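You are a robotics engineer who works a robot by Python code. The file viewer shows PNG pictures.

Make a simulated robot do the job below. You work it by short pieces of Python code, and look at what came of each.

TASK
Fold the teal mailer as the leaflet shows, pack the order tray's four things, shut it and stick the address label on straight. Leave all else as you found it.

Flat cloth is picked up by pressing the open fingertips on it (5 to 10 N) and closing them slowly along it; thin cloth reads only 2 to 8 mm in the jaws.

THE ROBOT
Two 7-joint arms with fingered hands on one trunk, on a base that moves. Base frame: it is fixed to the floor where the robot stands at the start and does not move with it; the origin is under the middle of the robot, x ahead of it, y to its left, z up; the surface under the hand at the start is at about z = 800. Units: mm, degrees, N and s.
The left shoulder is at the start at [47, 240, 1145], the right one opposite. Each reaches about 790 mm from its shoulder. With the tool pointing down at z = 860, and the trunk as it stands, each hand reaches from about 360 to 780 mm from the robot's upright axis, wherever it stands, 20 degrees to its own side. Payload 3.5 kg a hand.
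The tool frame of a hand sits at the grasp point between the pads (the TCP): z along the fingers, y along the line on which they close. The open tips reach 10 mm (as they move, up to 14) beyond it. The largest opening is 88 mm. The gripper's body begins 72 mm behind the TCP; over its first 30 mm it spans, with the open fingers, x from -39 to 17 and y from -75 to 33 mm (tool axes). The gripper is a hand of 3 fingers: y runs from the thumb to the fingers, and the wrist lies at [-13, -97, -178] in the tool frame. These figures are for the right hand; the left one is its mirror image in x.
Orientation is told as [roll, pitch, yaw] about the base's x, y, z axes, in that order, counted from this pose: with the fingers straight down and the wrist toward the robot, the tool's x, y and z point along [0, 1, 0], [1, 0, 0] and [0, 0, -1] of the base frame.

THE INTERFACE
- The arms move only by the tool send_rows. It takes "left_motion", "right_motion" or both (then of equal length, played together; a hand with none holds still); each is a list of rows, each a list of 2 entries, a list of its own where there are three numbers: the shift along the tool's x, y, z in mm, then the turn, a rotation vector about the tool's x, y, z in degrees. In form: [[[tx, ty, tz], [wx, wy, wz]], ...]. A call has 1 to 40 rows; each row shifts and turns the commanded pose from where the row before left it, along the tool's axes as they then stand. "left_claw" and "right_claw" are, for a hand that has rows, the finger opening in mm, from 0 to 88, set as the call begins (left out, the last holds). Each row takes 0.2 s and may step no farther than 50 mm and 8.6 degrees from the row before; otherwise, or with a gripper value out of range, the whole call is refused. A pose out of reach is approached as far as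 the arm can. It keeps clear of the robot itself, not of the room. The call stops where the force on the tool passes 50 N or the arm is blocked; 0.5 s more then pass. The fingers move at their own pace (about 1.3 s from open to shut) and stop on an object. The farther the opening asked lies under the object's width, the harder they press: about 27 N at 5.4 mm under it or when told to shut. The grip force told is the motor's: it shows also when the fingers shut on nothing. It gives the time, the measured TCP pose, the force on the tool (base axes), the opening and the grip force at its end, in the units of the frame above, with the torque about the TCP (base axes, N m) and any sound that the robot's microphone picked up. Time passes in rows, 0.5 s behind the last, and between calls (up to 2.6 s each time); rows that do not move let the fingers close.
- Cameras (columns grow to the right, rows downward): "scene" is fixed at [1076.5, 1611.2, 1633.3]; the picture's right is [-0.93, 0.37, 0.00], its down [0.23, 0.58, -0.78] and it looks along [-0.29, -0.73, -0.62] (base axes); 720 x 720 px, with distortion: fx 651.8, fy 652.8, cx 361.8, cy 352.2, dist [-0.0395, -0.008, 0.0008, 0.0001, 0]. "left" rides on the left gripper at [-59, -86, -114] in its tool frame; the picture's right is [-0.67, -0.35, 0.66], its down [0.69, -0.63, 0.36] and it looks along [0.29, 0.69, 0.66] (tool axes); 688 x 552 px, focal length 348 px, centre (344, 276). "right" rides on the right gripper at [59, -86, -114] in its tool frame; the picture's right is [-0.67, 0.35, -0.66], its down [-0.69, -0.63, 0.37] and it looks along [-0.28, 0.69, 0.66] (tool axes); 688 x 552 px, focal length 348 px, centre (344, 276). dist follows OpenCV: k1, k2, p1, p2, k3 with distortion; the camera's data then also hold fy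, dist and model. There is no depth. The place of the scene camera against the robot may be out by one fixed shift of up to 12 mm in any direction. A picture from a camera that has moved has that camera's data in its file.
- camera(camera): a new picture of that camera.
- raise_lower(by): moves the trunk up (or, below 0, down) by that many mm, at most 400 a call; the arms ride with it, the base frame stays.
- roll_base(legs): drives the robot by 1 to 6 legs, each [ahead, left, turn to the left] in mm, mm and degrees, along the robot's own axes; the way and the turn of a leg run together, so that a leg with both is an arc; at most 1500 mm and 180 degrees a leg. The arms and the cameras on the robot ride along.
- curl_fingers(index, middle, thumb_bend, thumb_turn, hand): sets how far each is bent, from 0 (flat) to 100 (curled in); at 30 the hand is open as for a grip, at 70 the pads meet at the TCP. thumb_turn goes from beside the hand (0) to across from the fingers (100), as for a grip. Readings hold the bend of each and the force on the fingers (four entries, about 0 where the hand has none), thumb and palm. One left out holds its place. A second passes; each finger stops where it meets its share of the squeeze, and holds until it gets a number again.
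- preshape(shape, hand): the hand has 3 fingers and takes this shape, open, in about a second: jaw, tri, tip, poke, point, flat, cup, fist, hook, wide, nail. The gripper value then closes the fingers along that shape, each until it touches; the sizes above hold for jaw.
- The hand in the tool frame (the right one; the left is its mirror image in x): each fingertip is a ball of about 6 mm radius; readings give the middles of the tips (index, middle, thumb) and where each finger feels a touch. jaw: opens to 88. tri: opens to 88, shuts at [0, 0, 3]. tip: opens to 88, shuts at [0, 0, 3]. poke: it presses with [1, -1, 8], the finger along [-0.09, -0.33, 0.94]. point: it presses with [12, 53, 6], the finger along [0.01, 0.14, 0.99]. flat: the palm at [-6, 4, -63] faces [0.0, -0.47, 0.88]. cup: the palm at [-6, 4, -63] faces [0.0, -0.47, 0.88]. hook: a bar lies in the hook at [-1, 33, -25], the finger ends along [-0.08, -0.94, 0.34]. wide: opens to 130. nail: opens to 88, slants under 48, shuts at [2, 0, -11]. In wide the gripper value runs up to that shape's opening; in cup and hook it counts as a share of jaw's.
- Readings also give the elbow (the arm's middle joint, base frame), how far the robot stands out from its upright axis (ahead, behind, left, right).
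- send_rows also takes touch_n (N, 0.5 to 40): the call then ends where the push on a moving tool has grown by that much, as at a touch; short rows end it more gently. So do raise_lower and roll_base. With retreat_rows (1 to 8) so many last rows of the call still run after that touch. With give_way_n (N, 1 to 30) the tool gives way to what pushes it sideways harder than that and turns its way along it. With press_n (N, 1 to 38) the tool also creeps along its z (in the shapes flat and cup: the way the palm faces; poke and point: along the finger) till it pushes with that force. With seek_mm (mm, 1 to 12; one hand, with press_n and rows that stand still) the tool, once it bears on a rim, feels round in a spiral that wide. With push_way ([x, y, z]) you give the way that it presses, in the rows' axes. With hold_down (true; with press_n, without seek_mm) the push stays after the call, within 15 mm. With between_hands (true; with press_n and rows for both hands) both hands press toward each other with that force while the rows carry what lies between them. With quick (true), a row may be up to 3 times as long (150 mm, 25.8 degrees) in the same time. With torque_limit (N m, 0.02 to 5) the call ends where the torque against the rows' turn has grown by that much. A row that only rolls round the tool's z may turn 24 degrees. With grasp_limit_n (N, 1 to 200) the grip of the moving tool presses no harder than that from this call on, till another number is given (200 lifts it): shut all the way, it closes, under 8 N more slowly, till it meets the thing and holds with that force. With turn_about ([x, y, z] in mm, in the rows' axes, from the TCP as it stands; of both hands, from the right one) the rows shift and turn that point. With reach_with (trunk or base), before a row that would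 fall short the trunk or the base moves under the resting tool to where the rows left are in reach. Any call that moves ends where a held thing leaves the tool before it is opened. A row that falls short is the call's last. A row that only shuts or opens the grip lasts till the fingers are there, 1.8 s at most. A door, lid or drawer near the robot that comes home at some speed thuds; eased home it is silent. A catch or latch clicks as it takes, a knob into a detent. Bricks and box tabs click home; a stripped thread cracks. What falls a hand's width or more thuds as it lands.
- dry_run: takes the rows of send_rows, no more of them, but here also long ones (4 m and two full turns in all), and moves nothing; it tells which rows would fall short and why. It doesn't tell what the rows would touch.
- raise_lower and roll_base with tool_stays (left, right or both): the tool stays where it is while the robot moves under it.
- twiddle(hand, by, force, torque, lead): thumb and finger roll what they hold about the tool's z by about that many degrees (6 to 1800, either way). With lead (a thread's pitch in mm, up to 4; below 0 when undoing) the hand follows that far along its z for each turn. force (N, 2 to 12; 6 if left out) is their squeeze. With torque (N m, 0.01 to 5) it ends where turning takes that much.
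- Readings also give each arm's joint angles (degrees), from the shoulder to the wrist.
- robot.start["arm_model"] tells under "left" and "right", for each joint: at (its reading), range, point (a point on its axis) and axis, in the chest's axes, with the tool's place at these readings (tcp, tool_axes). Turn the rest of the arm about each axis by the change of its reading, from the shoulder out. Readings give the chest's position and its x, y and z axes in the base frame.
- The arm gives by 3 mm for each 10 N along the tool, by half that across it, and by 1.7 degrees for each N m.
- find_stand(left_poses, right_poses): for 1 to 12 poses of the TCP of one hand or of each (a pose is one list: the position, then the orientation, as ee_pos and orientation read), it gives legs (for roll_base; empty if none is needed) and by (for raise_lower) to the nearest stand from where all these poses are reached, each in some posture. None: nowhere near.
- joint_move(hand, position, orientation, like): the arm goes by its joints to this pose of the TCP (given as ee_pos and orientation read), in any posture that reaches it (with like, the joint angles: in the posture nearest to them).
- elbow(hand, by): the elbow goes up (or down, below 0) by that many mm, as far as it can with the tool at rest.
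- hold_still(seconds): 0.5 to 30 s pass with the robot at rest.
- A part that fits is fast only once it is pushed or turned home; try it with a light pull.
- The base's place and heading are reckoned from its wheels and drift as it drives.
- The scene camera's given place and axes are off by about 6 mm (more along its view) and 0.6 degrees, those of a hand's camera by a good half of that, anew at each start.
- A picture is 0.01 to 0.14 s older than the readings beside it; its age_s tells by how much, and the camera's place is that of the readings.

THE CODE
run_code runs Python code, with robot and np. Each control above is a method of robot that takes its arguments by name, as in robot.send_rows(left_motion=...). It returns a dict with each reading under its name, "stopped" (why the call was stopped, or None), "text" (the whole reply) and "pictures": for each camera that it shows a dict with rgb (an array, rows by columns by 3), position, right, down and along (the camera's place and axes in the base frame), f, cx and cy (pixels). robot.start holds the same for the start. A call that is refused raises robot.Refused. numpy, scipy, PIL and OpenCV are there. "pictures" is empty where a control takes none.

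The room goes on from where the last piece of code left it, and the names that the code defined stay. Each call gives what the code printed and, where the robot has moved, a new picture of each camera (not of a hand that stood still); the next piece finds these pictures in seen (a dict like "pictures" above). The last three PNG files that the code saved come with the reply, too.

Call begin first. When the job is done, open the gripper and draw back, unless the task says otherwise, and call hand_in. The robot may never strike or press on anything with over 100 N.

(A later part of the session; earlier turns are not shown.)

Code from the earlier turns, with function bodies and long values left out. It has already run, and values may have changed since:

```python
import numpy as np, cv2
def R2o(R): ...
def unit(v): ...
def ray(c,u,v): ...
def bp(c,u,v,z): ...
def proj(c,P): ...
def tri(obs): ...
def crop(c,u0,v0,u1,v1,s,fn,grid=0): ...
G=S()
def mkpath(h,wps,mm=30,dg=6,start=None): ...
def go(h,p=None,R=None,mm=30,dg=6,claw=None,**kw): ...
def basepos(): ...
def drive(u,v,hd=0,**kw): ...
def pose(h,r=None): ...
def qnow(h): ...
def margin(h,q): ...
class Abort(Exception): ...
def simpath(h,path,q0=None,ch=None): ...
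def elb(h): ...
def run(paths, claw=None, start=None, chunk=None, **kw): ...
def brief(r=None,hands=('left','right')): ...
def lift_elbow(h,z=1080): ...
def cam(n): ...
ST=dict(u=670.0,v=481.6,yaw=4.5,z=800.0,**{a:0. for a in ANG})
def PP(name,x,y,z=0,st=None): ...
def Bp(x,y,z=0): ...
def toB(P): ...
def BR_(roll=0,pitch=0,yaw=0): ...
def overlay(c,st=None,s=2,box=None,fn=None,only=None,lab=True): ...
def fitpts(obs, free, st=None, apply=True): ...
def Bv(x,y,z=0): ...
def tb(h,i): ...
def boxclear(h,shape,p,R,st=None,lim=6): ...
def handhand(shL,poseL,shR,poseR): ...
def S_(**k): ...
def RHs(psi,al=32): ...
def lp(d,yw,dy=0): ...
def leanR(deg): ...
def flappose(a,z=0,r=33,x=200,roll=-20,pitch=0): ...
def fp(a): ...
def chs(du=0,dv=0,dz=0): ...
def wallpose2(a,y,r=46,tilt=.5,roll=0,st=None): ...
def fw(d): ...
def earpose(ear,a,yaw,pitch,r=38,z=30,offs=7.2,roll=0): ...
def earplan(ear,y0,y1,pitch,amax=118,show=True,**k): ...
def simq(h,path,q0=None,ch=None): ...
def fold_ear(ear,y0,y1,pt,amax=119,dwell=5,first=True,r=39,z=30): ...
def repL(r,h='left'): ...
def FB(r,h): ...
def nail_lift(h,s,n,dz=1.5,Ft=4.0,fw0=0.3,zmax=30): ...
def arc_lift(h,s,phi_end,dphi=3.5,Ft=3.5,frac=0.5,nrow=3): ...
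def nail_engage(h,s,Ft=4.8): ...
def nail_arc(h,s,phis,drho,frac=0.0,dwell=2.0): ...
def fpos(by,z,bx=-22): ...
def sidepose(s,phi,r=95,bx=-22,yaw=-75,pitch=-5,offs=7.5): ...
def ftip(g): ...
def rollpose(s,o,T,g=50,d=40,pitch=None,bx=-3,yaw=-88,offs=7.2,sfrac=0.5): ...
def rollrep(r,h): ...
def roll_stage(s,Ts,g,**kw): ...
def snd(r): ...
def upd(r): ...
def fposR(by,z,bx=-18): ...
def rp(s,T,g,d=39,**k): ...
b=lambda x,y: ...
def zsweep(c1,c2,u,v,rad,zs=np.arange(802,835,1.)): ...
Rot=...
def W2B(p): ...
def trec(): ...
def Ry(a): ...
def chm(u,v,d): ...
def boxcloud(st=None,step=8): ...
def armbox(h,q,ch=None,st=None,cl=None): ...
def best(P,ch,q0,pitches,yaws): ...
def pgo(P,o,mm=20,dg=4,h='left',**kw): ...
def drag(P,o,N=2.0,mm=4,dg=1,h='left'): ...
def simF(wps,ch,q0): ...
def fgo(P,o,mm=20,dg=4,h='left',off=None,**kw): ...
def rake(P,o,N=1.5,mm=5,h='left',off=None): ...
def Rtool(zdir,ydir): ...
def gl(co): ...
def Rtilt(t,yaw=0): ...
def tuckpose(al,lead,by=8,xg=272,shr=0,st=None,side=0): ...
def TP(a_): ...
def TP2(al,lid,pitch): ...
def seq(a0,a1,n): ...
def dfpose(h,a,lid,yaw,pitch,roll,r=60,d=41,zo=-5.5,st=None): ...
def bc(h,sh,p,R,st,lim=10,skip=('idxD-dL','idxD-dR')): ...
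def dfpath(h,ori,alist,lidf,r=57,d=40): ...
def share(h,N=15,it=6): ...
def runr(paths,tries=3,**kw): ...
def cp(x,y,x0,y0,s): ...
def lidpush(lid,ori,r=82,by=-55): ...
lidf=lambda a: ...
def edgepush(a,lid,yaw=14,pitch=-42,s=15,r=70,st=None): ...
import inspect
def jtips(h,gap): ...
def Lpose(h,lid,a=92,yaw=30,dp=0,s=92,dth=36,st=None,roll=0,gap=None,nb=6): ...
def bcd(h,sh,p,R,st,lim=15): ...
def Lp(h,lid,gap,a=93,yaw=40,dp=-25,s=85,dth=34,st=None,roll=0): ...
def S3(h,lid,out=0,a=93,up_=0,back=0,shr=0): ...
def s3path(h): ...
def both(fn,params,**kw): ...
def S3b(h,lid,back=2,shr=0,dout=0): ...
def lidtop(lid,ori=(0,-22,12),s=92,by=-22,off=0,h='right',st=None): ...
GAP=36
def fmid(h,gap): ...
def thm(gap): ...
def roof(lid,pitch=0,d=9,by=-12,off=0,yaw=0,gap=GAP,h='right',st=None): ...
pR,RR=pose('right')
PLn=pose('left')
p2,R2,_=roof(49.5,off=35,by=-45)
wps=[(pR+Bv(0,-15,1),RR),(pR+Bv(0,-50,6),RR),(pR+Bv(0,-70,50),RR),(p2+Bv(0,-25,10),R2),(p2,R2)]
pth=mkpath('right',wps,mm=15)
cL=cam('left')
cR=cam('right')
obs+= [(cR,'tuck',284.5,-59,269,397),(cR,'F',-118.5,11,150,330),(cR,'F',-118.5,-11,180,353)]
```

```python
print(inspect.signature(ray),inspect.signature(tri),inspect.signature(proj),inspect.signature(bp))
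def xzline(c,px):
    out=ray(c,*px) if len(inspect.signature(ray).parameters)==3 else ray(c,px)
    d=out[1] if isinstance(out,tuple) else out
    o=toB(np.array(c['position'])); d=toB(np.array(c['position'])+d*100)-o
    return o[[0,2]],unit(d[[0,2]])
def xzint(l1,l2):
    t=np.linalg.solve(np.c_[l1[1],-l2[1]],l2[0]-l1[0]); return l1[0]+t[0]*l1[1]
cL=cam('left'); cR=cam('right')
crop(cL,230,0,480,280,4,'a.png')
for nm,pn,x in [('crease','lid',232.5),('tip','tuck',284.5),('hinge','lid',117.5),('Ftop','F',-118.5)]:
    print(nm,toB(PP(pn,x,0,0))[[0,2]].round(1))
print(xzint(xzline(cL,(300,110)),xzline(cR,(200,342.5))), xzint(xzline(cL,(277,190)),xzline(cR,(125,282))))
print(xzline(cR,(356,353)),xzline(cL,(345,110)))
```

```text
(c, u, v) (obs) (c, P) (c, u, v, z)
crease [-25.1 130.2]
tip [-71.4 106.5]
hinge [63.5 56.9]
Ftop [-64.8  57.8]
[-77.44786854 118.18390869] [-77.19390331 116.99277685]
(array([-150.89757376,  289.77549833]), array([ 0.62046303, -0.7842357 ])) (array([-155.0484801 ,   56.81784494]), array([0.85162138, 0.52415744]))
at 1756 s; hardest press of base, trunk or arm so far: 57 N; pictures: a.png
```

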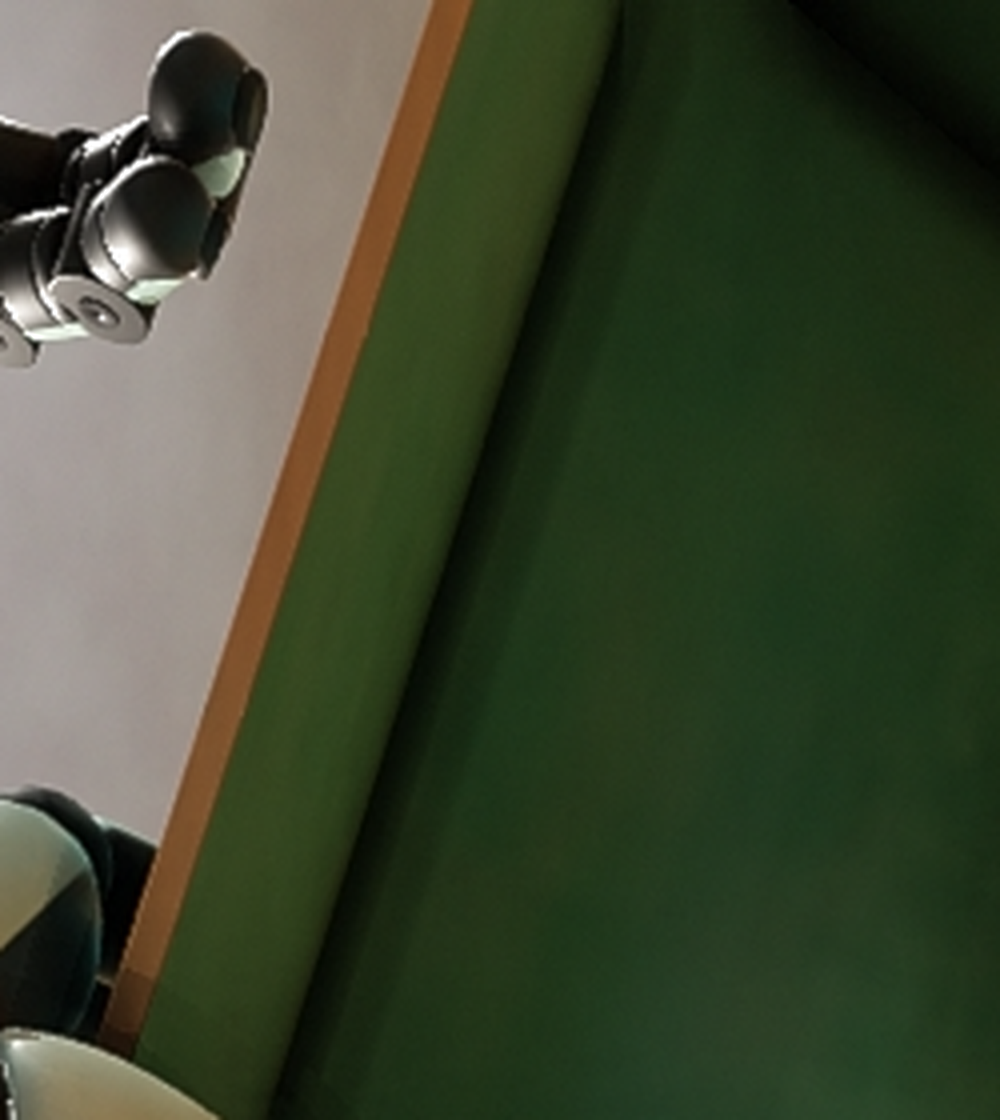

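```python
ST.update(lid=52.5,tuck=55); cl=boxcloud(ST)
print(xzint(xzline(cL,(351,110)),xzline(cR,(356,353))),toB(PP('lid',232.5,0,2.3)))
PLn=pose('left')
p,R,_=roof(52.5,off=8,by=-14,d=11); print(handhand('jaw45',PLn,'jaw36',(p,R)),simpath('right',mkpath('right',[(p,R)])))
try:
    go('right',p,R,mm=10)
    p,R,_=roof(54.5,off=0,by=-14,d=11)
    go('right',p,R,mm=2.5)
except Abort as e: print('ABORT',e)
brief()
cL=cam('left'); cR=cam('right')
st=S_(lid=54.5)
overlay(cL,st,fn='a.png'); overlay(cR,st,fn='b.png')
```

```text
[-26.81050627 132.93535806] [-2.54572670e+01  1.42108547e-14  1.29859475e+02]
idxP/idxD:39 {'clear': (208, 'palm', 'table'), 'err': 0.0, 'margin': 32, 'elbow_z': 1133, 'q': array([  90.,   25.,  -74.,  101.,   87., -117.,  139.])}
t=1758.9 STOP stopped in row 6 (left hand): the held thing left the tool; the commanded pose is now the measu
 L p=[620.5, 505.9, 900.9] o=[50.5, -49.0, -57.2] F=[0.8, 0.4, 0.1] gap=55.1 ff=[0.0, 0.0, 0.3, 0.0] tips=[[633.9, 484.3, 922.2], [636.6, 495.3, 929.0], [609.9, 525.9, 873.2]] elb=[ 347.  815. 1036.]
 R p=[553.5, 434.5, 936.1] o=[0.1, -0.1, -7.7] F=[0.0, -1.4, 0.7] gap=35.8 ff=[0.9, 0.0, 0.1, 0.0] tips=[[577.9, 436.3, 933.4], [576.0, 422.4, 932.9], [529.0, 438.4, 933.8]] elb=[ 439.  148. 1130.]
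 left_touch: [None, None, [-5.1, -35.5, -11.1]]
 right_touch: [[8.2, 24.9, 9.6], None, None]
ABORT stopped in row 6 (left hand): the held thing left the tool; the commanded pose is now the measured one
t=1758.9 STOP stopped in row 6 (left hand): the held thing left the tool; the commanded pose is now the measu
 L p=[620.5, 505.9, 900.9] o=[50.5, -49.0, -57.2] F=[0.8, 0.4, 0.1] gap=55.1 ff=[0.0, 0.0, 0.3, 0.0] tips=[[633.9, 484.3, 922.2], [636.6, 495.3, 929.0], [609.9, 525.9, 873.2]] elb=[ 347.  815. 1036.]
 R p=[553.5, 434.5, 936.1] o=[0.1, -0.1, -7.7] F=[0.0, -1.4, 0.7] gap=35.8 ff=[0.9, 0.0, 0.1, 0.0] tips=[[577.9, 436.3, 933.4], [576.0, 422.4, 932.9], [529.0, 438.4, 933.8]] elb=[ 439.  148. 1130.]
 left_touch: [None, None, [-5.1, -35.5, -11.1]]
 right_touch: [[8.2, 24.9, 9.6], None, None]
at 1759 s; hardest press of base, trunk or arm so far: 57 N; pictures: scene, right, left, a.png, b.png
```

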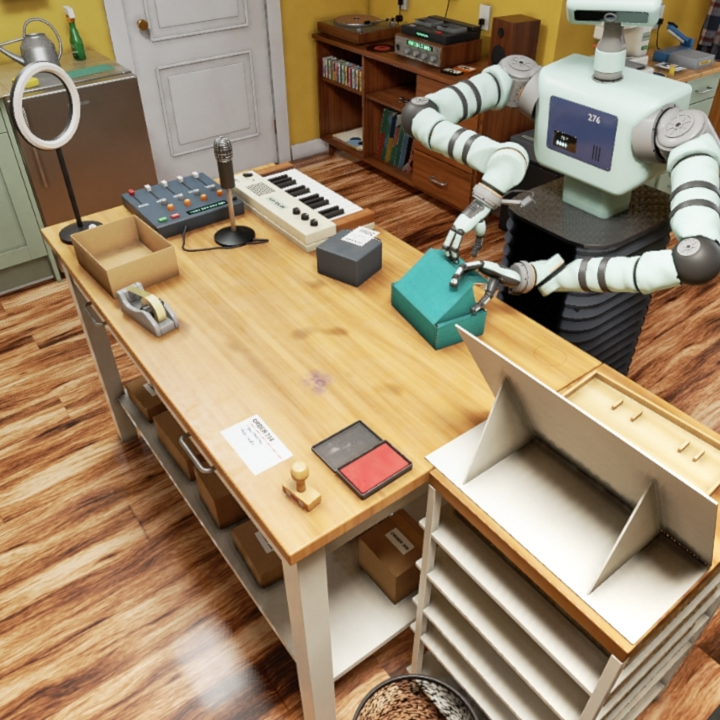

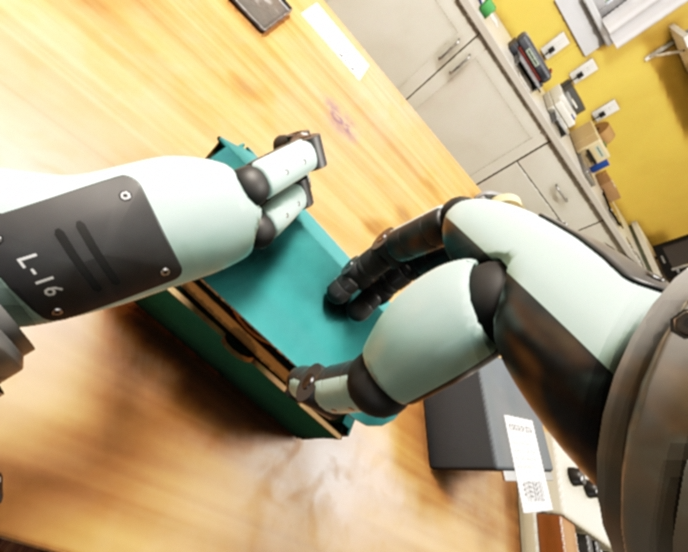

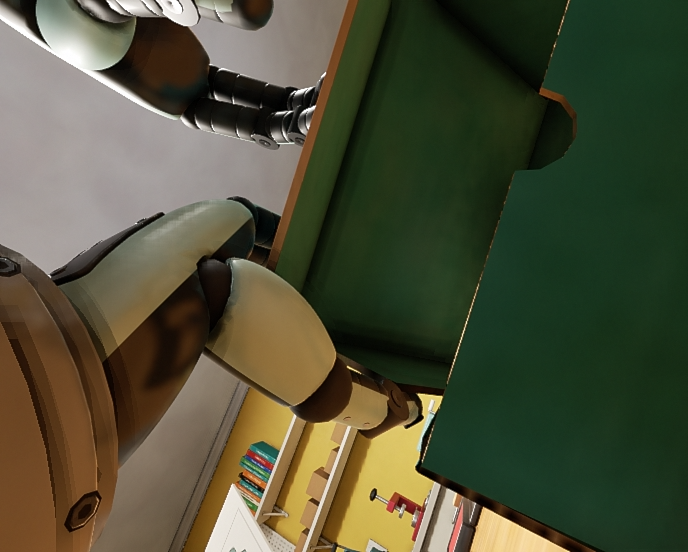

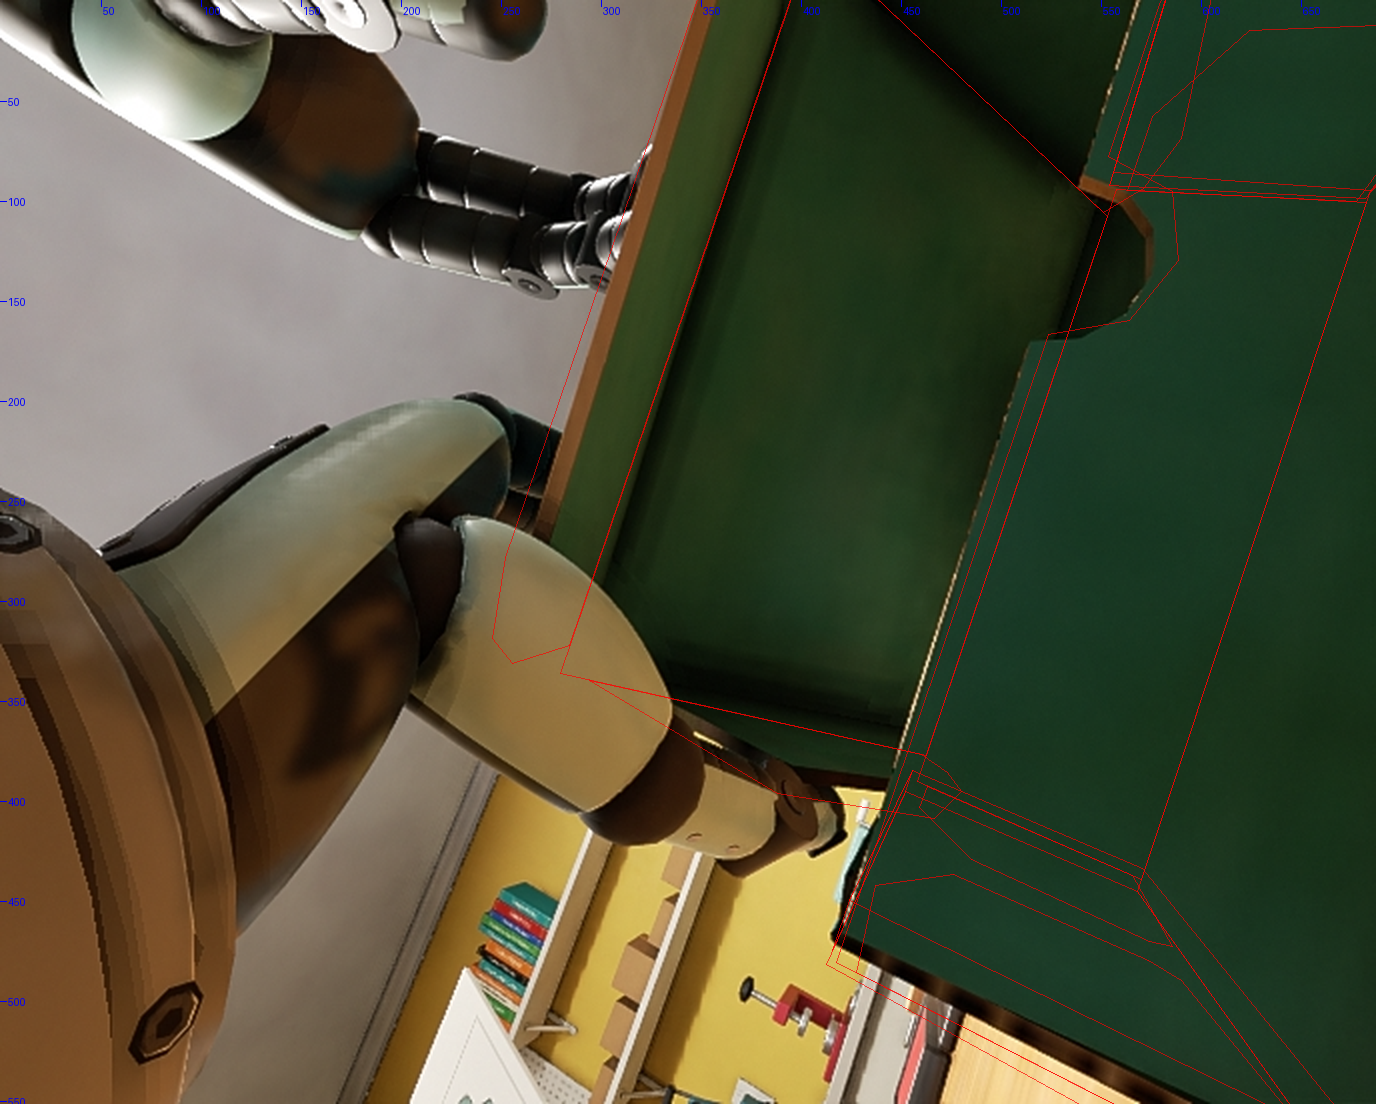

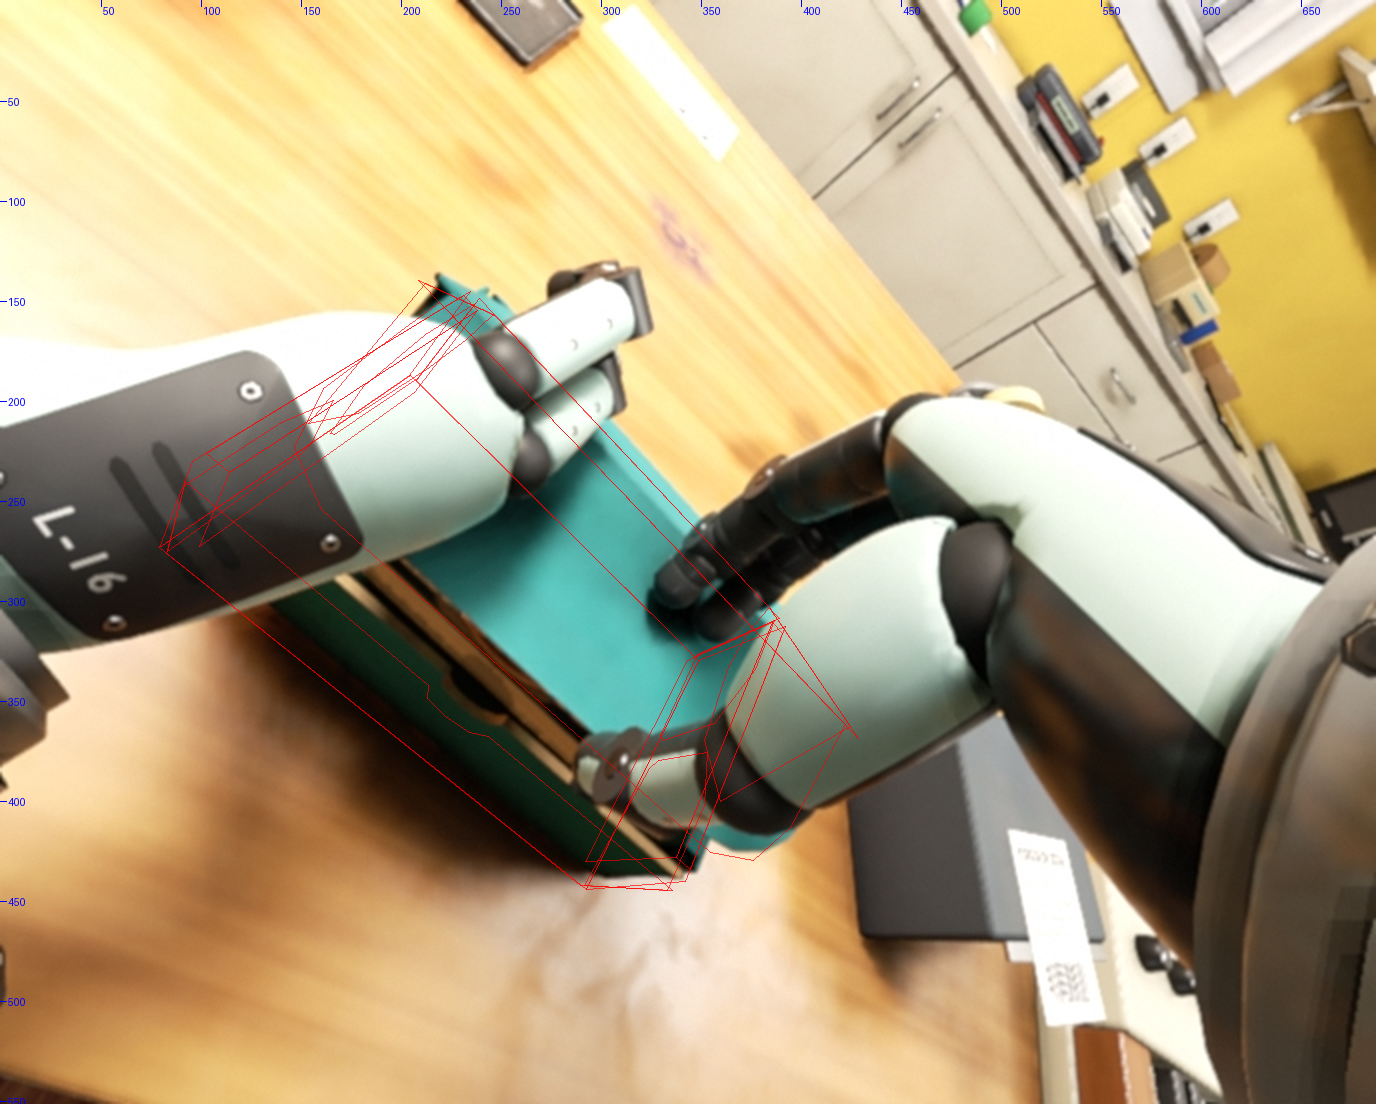

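```python
obs=[(cR,'base',-60.5,-94,295,438),(cR,'F',-118.5,11,222,333),(cR,'F',-118.5,-11,254,359),(cL,'F',-118.5,11,515,171),(cL,'F',-118.5,-11,540,95),(cL,'F',-118.5,94,418,469),(cR,'lid',232.5,84,219,137),(cR,'tuck',284.5,0,240,320)]
print(fitpts(obs[:-1],['lid','u','v','yaw'],apply=True)); ST['tuck']=57; cl=boxcloud(ST)
def backstop(off=0,z=46,lean=10,by=0,st=None):
    R=BR_(0,lean,0)@BR_(0,0,0).T@BR_(0,0,-87)
    P=PP('B',60.5+z,by,-6-off,st)
    return P-R@np.array([-2.5,0,2.]),R
pL,RL=pose('left'); PRn=pose('right')
pb,Rb=backstop(8)
print(toB(pb),R2o(Rb),boxclear('left','jaw88',pb,Rb,ST,30),handhand('jaw88',(pb,Rb),'jaw36',PRn))
wps=[(pL+Bv(0,15,1),RL),(pL+Bv(0,50,6),RL),(pL+Bv(0,80,50),RL),(Bp(60,170,150),BR_(0,-10,-55)),(pb+Bv(30,40,70),Rb),(pb+Bv(10,0,25),Rb),(pb,Rb)]
pthL=mkpath('left',wps,mm=20)
print(simpath('left',pthL))
print([(bc('left','jaw70',a,b_,ST,30,skip=()),handhand('jaw70',(a,b_),'jaw36',PRn)) for a,b_ in pthL])
```

```text
{'lid': 55.8, 'u': 626.1, 'v': 433.7, 'yaw': -9.3} res [ 1.7  0.3  2.4  0.1 -2.4 -1.2  6.5  4.2  8.4  0.2  4.   2.5  0.3  0.3]
{'lid': 55.8, 'u': 626.1, 'v': 433.7, 'yaw': -9.3}
[79.6942091   0.13083989 46.74034522] [ -9.98657141   0.5207137  -96.34549537] thD-B:7o idxD-B:7o idxM-B:8o thM-B:11o idxP-B:21o midD-B:21o midM-B:23o idxM-lid:8o thD-lid:8o idxD-lid:8o thM-lid:11o idxP-lid:21o midM-lid:23o midD-lid:23o thB-lid:30o thD-dL:30i cam/idxP:96
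{'clear': (27, 'cam', 'table'), 'err': 77.2, 'margin': 3, 'elbow_z': 1040, 'q': array([  90.,    8., -101.,    5.,  -51.,   94.,   64.])}
[(-0.0, 'idxP/idxM:50'), (2.0, 'idxP/idxM:67'), (10.0, 'idxP/idxM:84'), (27.0, 'idxP/idxP:93'), (30, 'flange/cam:99'), (30, 'flange/cam:97'), (30, 'wrist/cam:96'), (30, 'wrist/cam:95'), (30, 'wrist/cam:98'), (30, 'wrist/cam:103'), (30, 'cam/cam:103'), (30, 'cam/cam:104'), (30, 'cam/cam:109'), (30, 'cam/cam:115'), (30, 'cam/cam:124'), (30, 'cam/cam:135'), (30, 'cam/cam:148'), (30, 'cam/cam:162'), (30, 'cam/cam:162'), (30, 'idxD/idxD:160'), (30, 'idxM/midP:152'), (30, 'idxM/midP:146'), (30, 'idxM/midP:141'), (30, 'idxP/midP:138'), (30, 'idxP/midP:137'), (30, 'idxP/midP:138'), (30, 'idxP/midP:133'), (30, 'cam/idxP:124'), (30, 'cam/idxP:112'), (20.0, 'cam/idxP:101'), (11.0, 'cam/idxP:98'), (7.0, 'cam/idxP:96')]
at 1759 s; hardest press of base, trunk or arm so far: 57 N; pictures: none, as the robot has not moved
```

```python
try:
    run({'left':mkpath('left',wps[:2],mm=10)})
    run({'left':mkpath('left',wps[2:4],mm=25)},claw={'left':88})
except Abort as e: print('ABORT',e)
brief()
def tpose(lid,al,pitch,d=33,by=0,off=0,gap=GAP,st=None,yaw=0):
    st=dict(st or ST); st['lid']=lid; st['tuck']=al
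    P=PP('tuck',232.5+d,by,-6-off,st); R=BR_(0,pitch,yaw); return P-R@thm(gap),R,st
for d in [(60,0,0),(90,0,0),(110,0,0),(110,30,0),(100,-20,0),(100,0,-40)]:
    ch=chs(*d)
    print(d,simpath('left',mkpath('left',wps[4:]),ch=ch))
    print('   ',simpath('right',mkpath('right',[roof(75)[:2],tpose(55,57,-10)[:2],tpose(69,95,-30)[:2],tpose(76,92,-30)[:2],(Bp(-40,0,66),BR_(0,5,0))]),ch=ch))
cL=cam('left'); cR=cam('right')
overlay(cL,ST,fn='a.png'); overlay(cR,ST,fn='b.png')
```

```text
t=1765.8
 L p=[712.4, 589.8, 950.8] o=[0.1, -10.2, -64.1] F=[0.5, 0.5, 0.4] gap=87.7 ff=[0.0, 0.1, 0.1, 0.0] tips=[[729.9, 543.3, 957.1], [742.3, 548.4, 956.6], [690.8, 634.3, 940.7]] elb=[ 402.  778. 1198.]
 R p=[552.6, 434.6, 936.0] o=[0.1, -0.2, -7.5] F=[0.1, -1.1, 1.6] gap=34.7 ff=[1.3, 0.0, 0.0, 0.1] tips=[[577.0, 436.5, 932.2], [575.2, 422.6, 932.9], [528.1, 438.5, 933.6]] elb=[ 441.  146. 1132.]
 right_touch: [[5.7, 26.0, 10.1], None, None]
(60, 0, 0) {'clear': (108, 'palm', 'table'), 'err': 16.5, 'margin': 2, 'elbow_z': 1081, 'q': array([  88.,    6., -106.,    4.,  -51.,   98.,   63.])}
    {'clear': (105, 'flange', 'table'), 'err': 0.1, 'margin': 2, 'elbow_z': 1043, 'q': array([  80.,   21.,  -76.,   99.,   80., -116.,  141.])}
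(90, 0, 0) {'clear': (109, 'palm', 'table'), 'err': 0.1, 'margin': 38, 'elbow_z': 1140, 'q': array([  94.,   26., -107.,   50.,  -43.,   69.,   83.])}
    {'clear': (66, 'elbow', 'printer'), 'err': 0.2, 'margin': 2, 'elbow_z': 993, 'q': array([  71.,   18.,  -69.,  104.,   81., -131.,  146.])}
(110, 0, 0) {'clear': (109, 'palm', 'table'), 'err': 0.1, 'margin': 38, 'elbow_z': 1152, 'q': array([  95.,   30., -107.,   60.,  -43.,   62.,   88.])}
    {'clear': (130, 'palm', 'table'), 'err': 71.3, 'margin': 2, 'elbow_z': 1178, 'q': array([ 153.,  -14., -143.,  106.,   93.,  -19.,  155.])}
(110, 30, 0) {'clear': (109, 'palm', 'table'), 'err': 0.1, 'margin': 37, 'elbow_z': 1147, 'q': array([  95.,   26., -107.,   56.,  -42.,   62.,   90.])}
    {'clear': (44, 'elbow', 'printer'), 'err': 8.7, 'margin': 2, 'elbow_z': 946, 'q': array([  53.,   15.,  -56.,  113.,   79., -152.,  146.])}
(100, -20, 0) {'clear': (109, 'palm', 'table'), 'err': 0.1, 'margin': 39, 'elbow_z': 1149, 'q': array([  94.,   31., -107.,   57.,  -43.,   65.,   85.])}
    {'clear': (57, 'elbow', 'printer'), 'err': 2.6, 'margin': 2, 'elbow_z': 981, 'q': array([  69.,   13.,  -67.,  102.,   81., -136.,  148.])}
(100, 0, -40) {'clear': (109, 'palm', 'table'), 'err': 0.1, 'margin': 38, 'elbow_z': 1135, 'q': array([  99.,   32., -107.,   59.,  -43.,   66.,   89.])}
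    {'clear': (130, 'palm', 'table'), 'err': 40.3, 'margin': 2, 'elbow_z': 1130, 'q': array([ 156.,   -7., -141.,  107.,  105.,  -21.,  140.])}
at 1766 s; hardest press of base, trunk or arm so far: 57 N; pictures: scene, left, a.png, b.png
```

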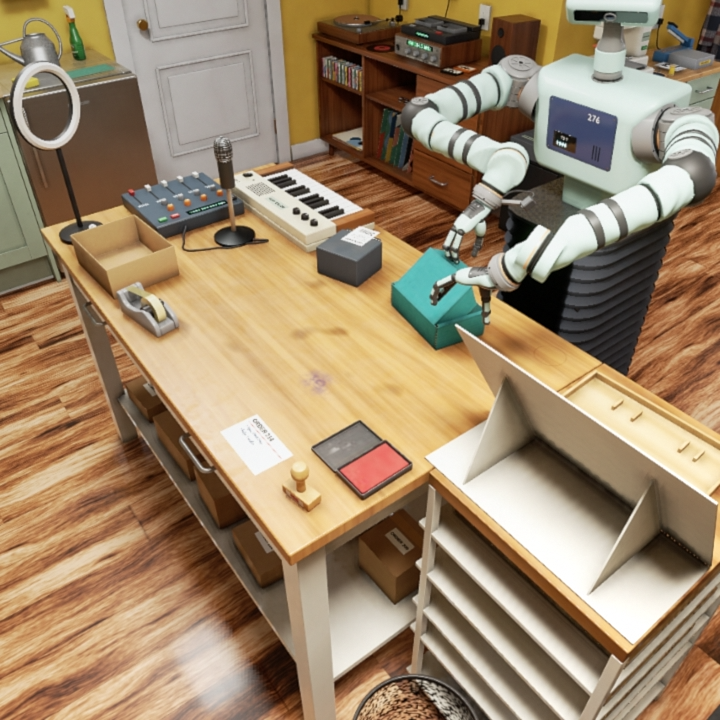

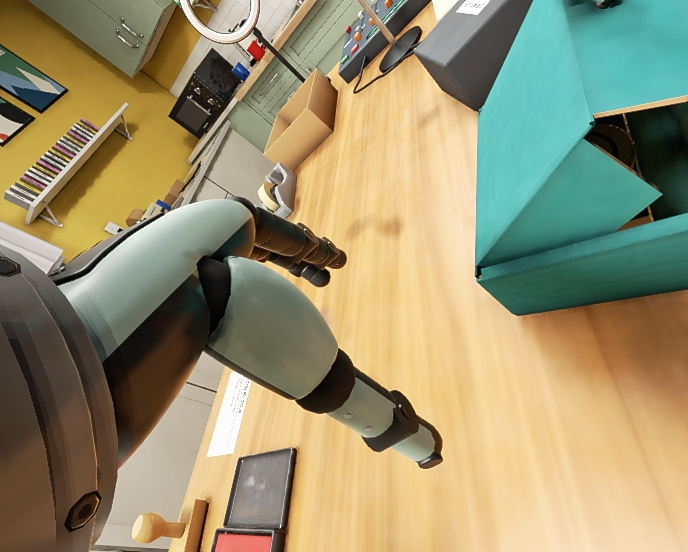

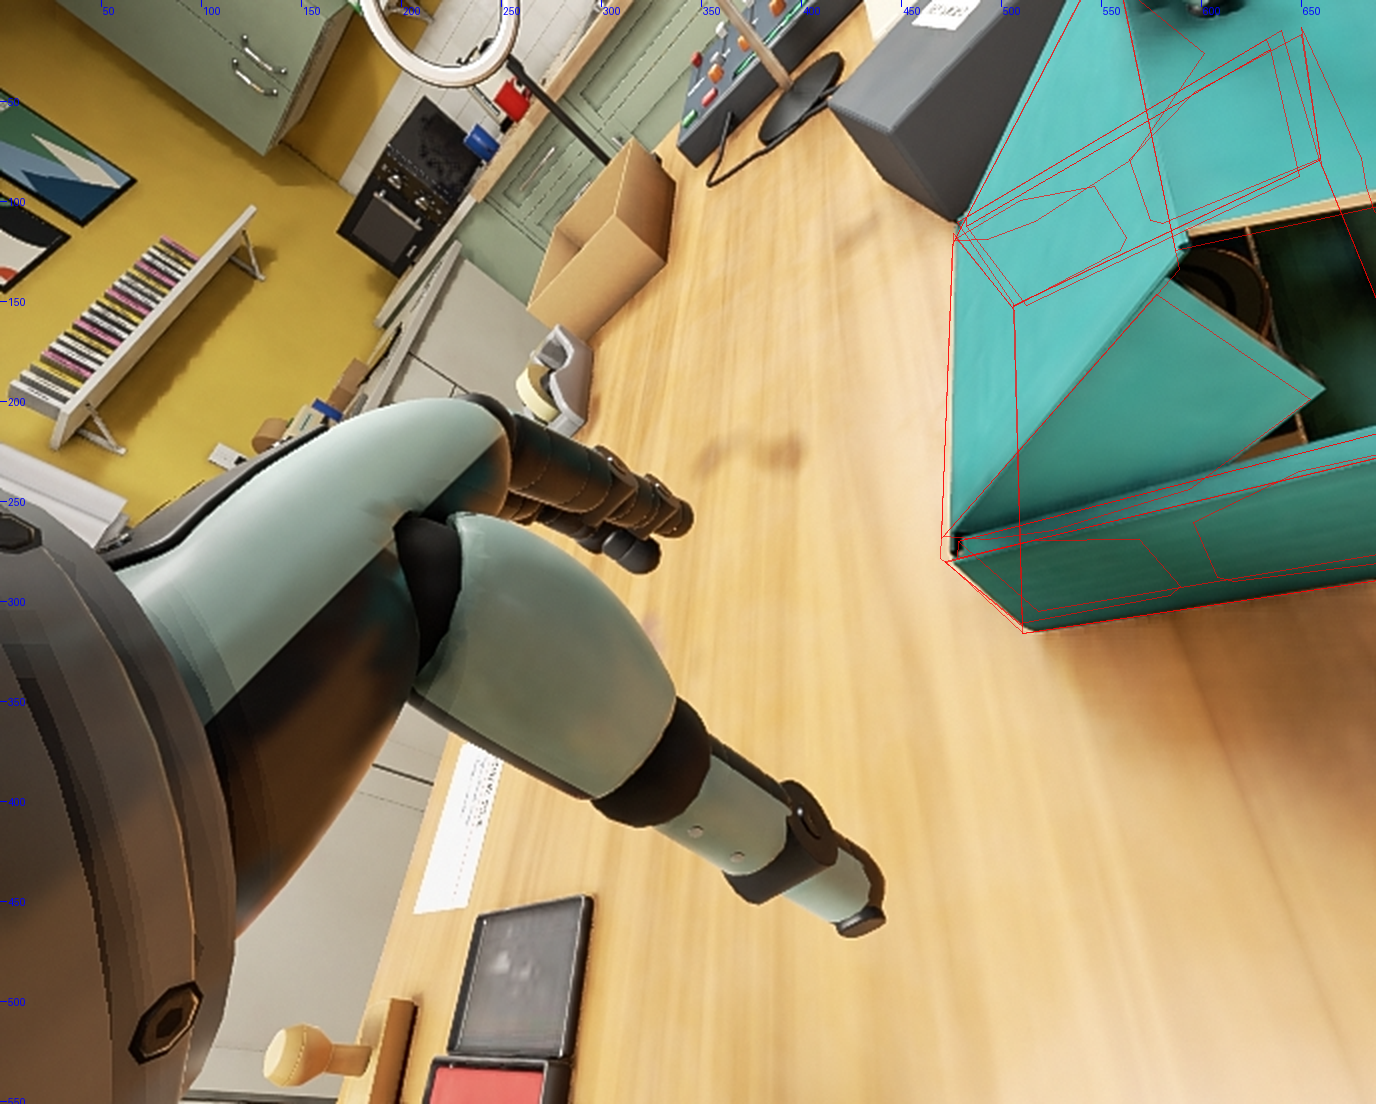

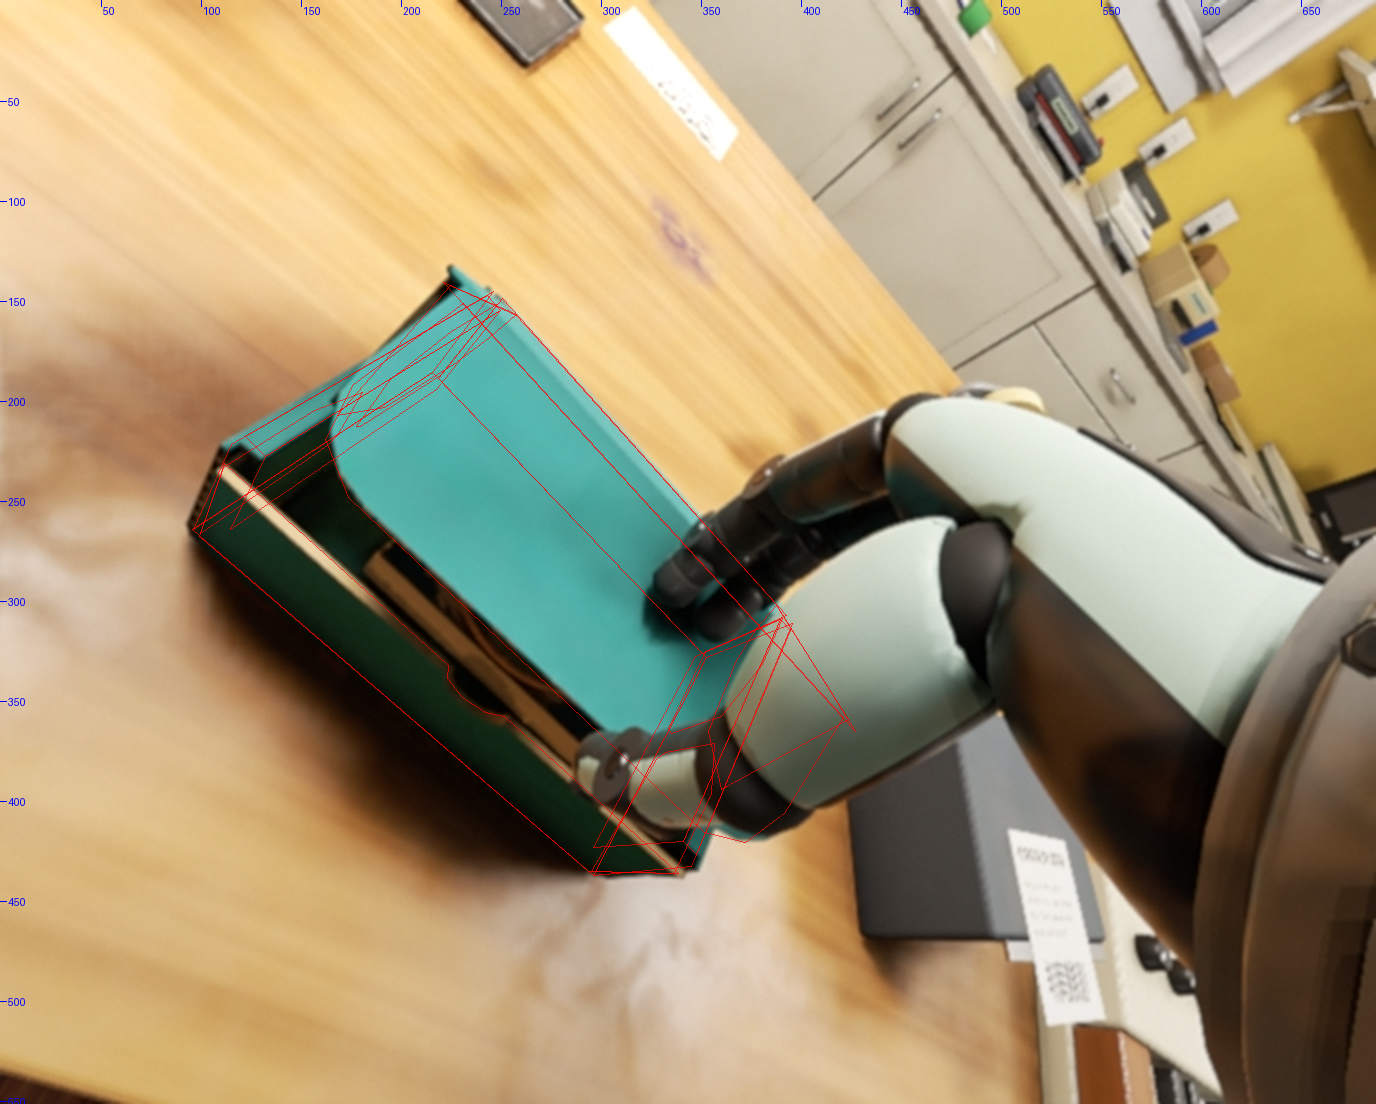

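```python
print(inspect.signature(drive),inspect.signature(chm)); print(chs()); 
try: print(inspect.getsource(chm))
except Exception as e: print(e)
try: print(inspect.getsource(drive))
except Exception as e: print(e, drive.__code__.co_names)
print({k:v for k,v in G.last.items() if 'stands' in k or 'base' in k or 'out' in k})
def chr_(du,dv,dh,dz=0):
    c0,A=chs(); b0=basepos(); o=np.array([b0[0],b0[1],0]); Q=Rot.from_euler('z',dh,degrees=True).as_matrix()
    return o+Q@(c0-o)+np.array([du,dv,dz]),Q@A
obs=[(cR,'base',-60.5,-94,295,438),(cR,'base',-60.5,94,96,267),(cR,'F',-118.5,11,222,333),(cR,'F',-118.5,-11,254,359),(cR,'lid',232.5,84,225,133),(cL,'lid',232.5,84,594,121),(cL,'base',60.5,94,515,315),(cL,'B',117.5,94,476,277)]
print(fitpts(obs,['lid','u','v','yaw','B'],apply=True)); cl=boxcloud(ST)
pb,Rb=backstop(8,lean=6)
wb=[(pb+Bv(30,40,70),Rb),(pb+Bv(10,0,25),Rb),(pb,Rb)]
for d in [(20,0,-15),(20,20,-20),(0,30,-25),(30,40,-15)]:
    ch=chr_(*d)
    print(d,simpath('left',mkpath('left',wb),ch=ch))
    print('   ',simpath('right',mkpath('right',[roof(75)[:2],tpose(55,57,-10)[:2],tpose(69,95,-30)[:2],tpose(76,92,-30)[:2],(Bp(-40,0,66),BR_(0,5,0))]),ch=ch))
```

```text
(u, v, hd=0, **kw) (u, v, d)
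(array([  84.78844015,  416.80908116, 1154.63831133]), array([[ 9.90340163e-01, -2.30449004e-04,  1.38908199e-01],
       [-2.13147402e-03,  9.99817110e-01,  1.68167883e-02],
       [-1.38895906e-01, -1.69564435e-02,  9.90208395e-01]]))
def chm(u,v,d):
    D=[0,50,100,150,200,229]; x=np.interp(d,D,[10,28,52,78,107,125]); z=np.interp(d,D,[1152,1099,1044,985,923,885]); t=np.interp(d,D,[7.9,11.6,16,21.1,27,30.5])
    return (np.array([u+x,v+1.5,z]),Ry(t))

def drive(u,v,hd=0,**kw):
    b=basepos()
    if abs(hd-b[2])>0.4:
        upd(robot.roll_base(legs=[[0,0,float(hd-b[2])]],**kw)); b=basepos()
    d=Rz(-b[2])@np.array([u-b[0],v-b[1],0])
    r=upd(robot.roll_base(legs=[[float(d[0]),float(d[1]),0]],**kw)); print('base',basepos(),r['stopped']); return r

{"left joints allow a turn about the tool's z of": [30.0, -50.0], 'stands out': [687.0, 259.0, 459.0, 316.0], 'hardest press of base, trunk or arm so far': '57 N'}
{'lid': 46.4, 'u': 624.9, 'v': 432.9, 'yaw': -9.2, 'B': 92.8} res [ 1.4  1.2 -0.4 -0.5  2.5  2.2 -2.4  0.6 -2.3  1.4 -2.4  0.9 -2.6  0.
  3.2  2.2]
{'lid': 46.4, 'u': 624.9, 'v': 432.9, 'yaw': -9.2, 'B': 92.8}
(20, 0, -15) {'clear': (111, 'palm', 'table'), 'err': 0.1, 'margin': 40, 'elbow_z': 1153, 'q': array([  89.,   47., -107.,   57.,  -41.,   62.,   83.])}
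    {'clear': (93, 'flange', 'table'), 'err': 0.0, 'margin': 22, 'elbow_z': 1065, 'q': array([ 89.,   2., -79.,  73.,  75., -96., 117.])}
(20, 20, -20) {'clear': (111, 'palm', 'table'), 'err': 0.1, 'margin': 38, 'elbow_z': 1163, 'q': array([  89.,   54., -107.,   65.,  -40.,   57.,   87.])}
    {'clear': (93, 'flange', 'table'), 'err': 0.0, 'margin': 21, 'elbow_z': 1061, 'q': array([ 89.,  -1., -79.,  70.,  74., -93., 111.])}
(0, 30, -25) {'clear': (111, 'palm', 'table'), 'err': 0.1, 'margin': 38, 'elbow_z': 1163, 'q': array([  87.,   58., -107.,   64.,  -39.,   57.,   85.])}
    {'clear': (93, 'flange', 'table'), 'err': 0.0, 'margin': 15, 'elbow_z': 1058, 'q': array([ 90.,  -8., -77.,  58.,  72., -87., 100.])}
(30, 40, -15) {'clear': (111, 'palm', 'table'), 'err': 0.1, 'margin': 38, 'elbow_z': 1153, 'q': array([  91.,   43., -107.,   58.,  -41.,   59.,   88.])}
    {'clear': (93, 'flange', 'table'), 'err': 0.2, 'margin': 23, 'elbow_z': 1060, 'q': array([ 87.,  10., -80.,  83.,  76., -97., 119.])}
at 1766 s; hardest press of base, trunk or arm so far: 57 N; pictures: none, as the robot has not moved
```

```python
ST.update(B=89.0); print(fitpts(obs,['lid','u','v','yaw'],apply=True)); cl=boxcloud(ST)
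r=drive(92,412,hd=-15,tool_stays='both')
brief(); print(qnow('left').round(),qnow('right').round())
cL=cam('left'); cR=cam('right')
overlay(cL,ST,fn='a.png'); overlay(cR,ST,fn='b.png')
```

```text
{'lid': 51.2, 'u': 624.1, 'v': 433.2, 'yaw': -8.7} res [ 1.9  1.5 -2.2  1.7  2.1  4.  -2.5  2.2 -2.   3.  -3.9  4.2 -0.2  0.5
  0.3  3.7]
{'lid': 51.2, 'u': 624.1, 'v': 433.2, 'yaw': -8.7}
base [ 92.7747828  410.12300554 -15.6       ] None
t=1770.3
 L p=[714.1, 588.0, 950.0] o=[0.2, -10.2, -64.3] F=[0.6, 0.8, -0.1] gap=87.7 ff=[0.0, 0.2, 0.0, 0.0] tips=[[731.4, 541.4, 956.2], [743.8, 546.5, 955.8], [692.6, 632.5, 939.9]] elb=[ 436.  827. 1230.]
 R p=[553.5, 431.6, 937.3] o=[0.0, 0.0, -8.1] F=[-0.3, -0.2, 1.5] gap=35.9 ff=[1.9, 0.0, 0.0, 0.0] tips=[[577.9, 433.1, 933.9], [575.9, 419.3, 934.1], [529.0, 435.7, 935.0]] elb=[ 399.  149. 1123.]
 right_touch: [[6.8, 26.3, 9.7], None, None]
[  94.   86. -107.   90.  -35.   35.  105.] [  91.   11.  -74.   94.   81. -112.  129.]
at 1770 s; hardest press of base, trunk or arm so far: 57 N; pictures: scene, a.png, b.png
```

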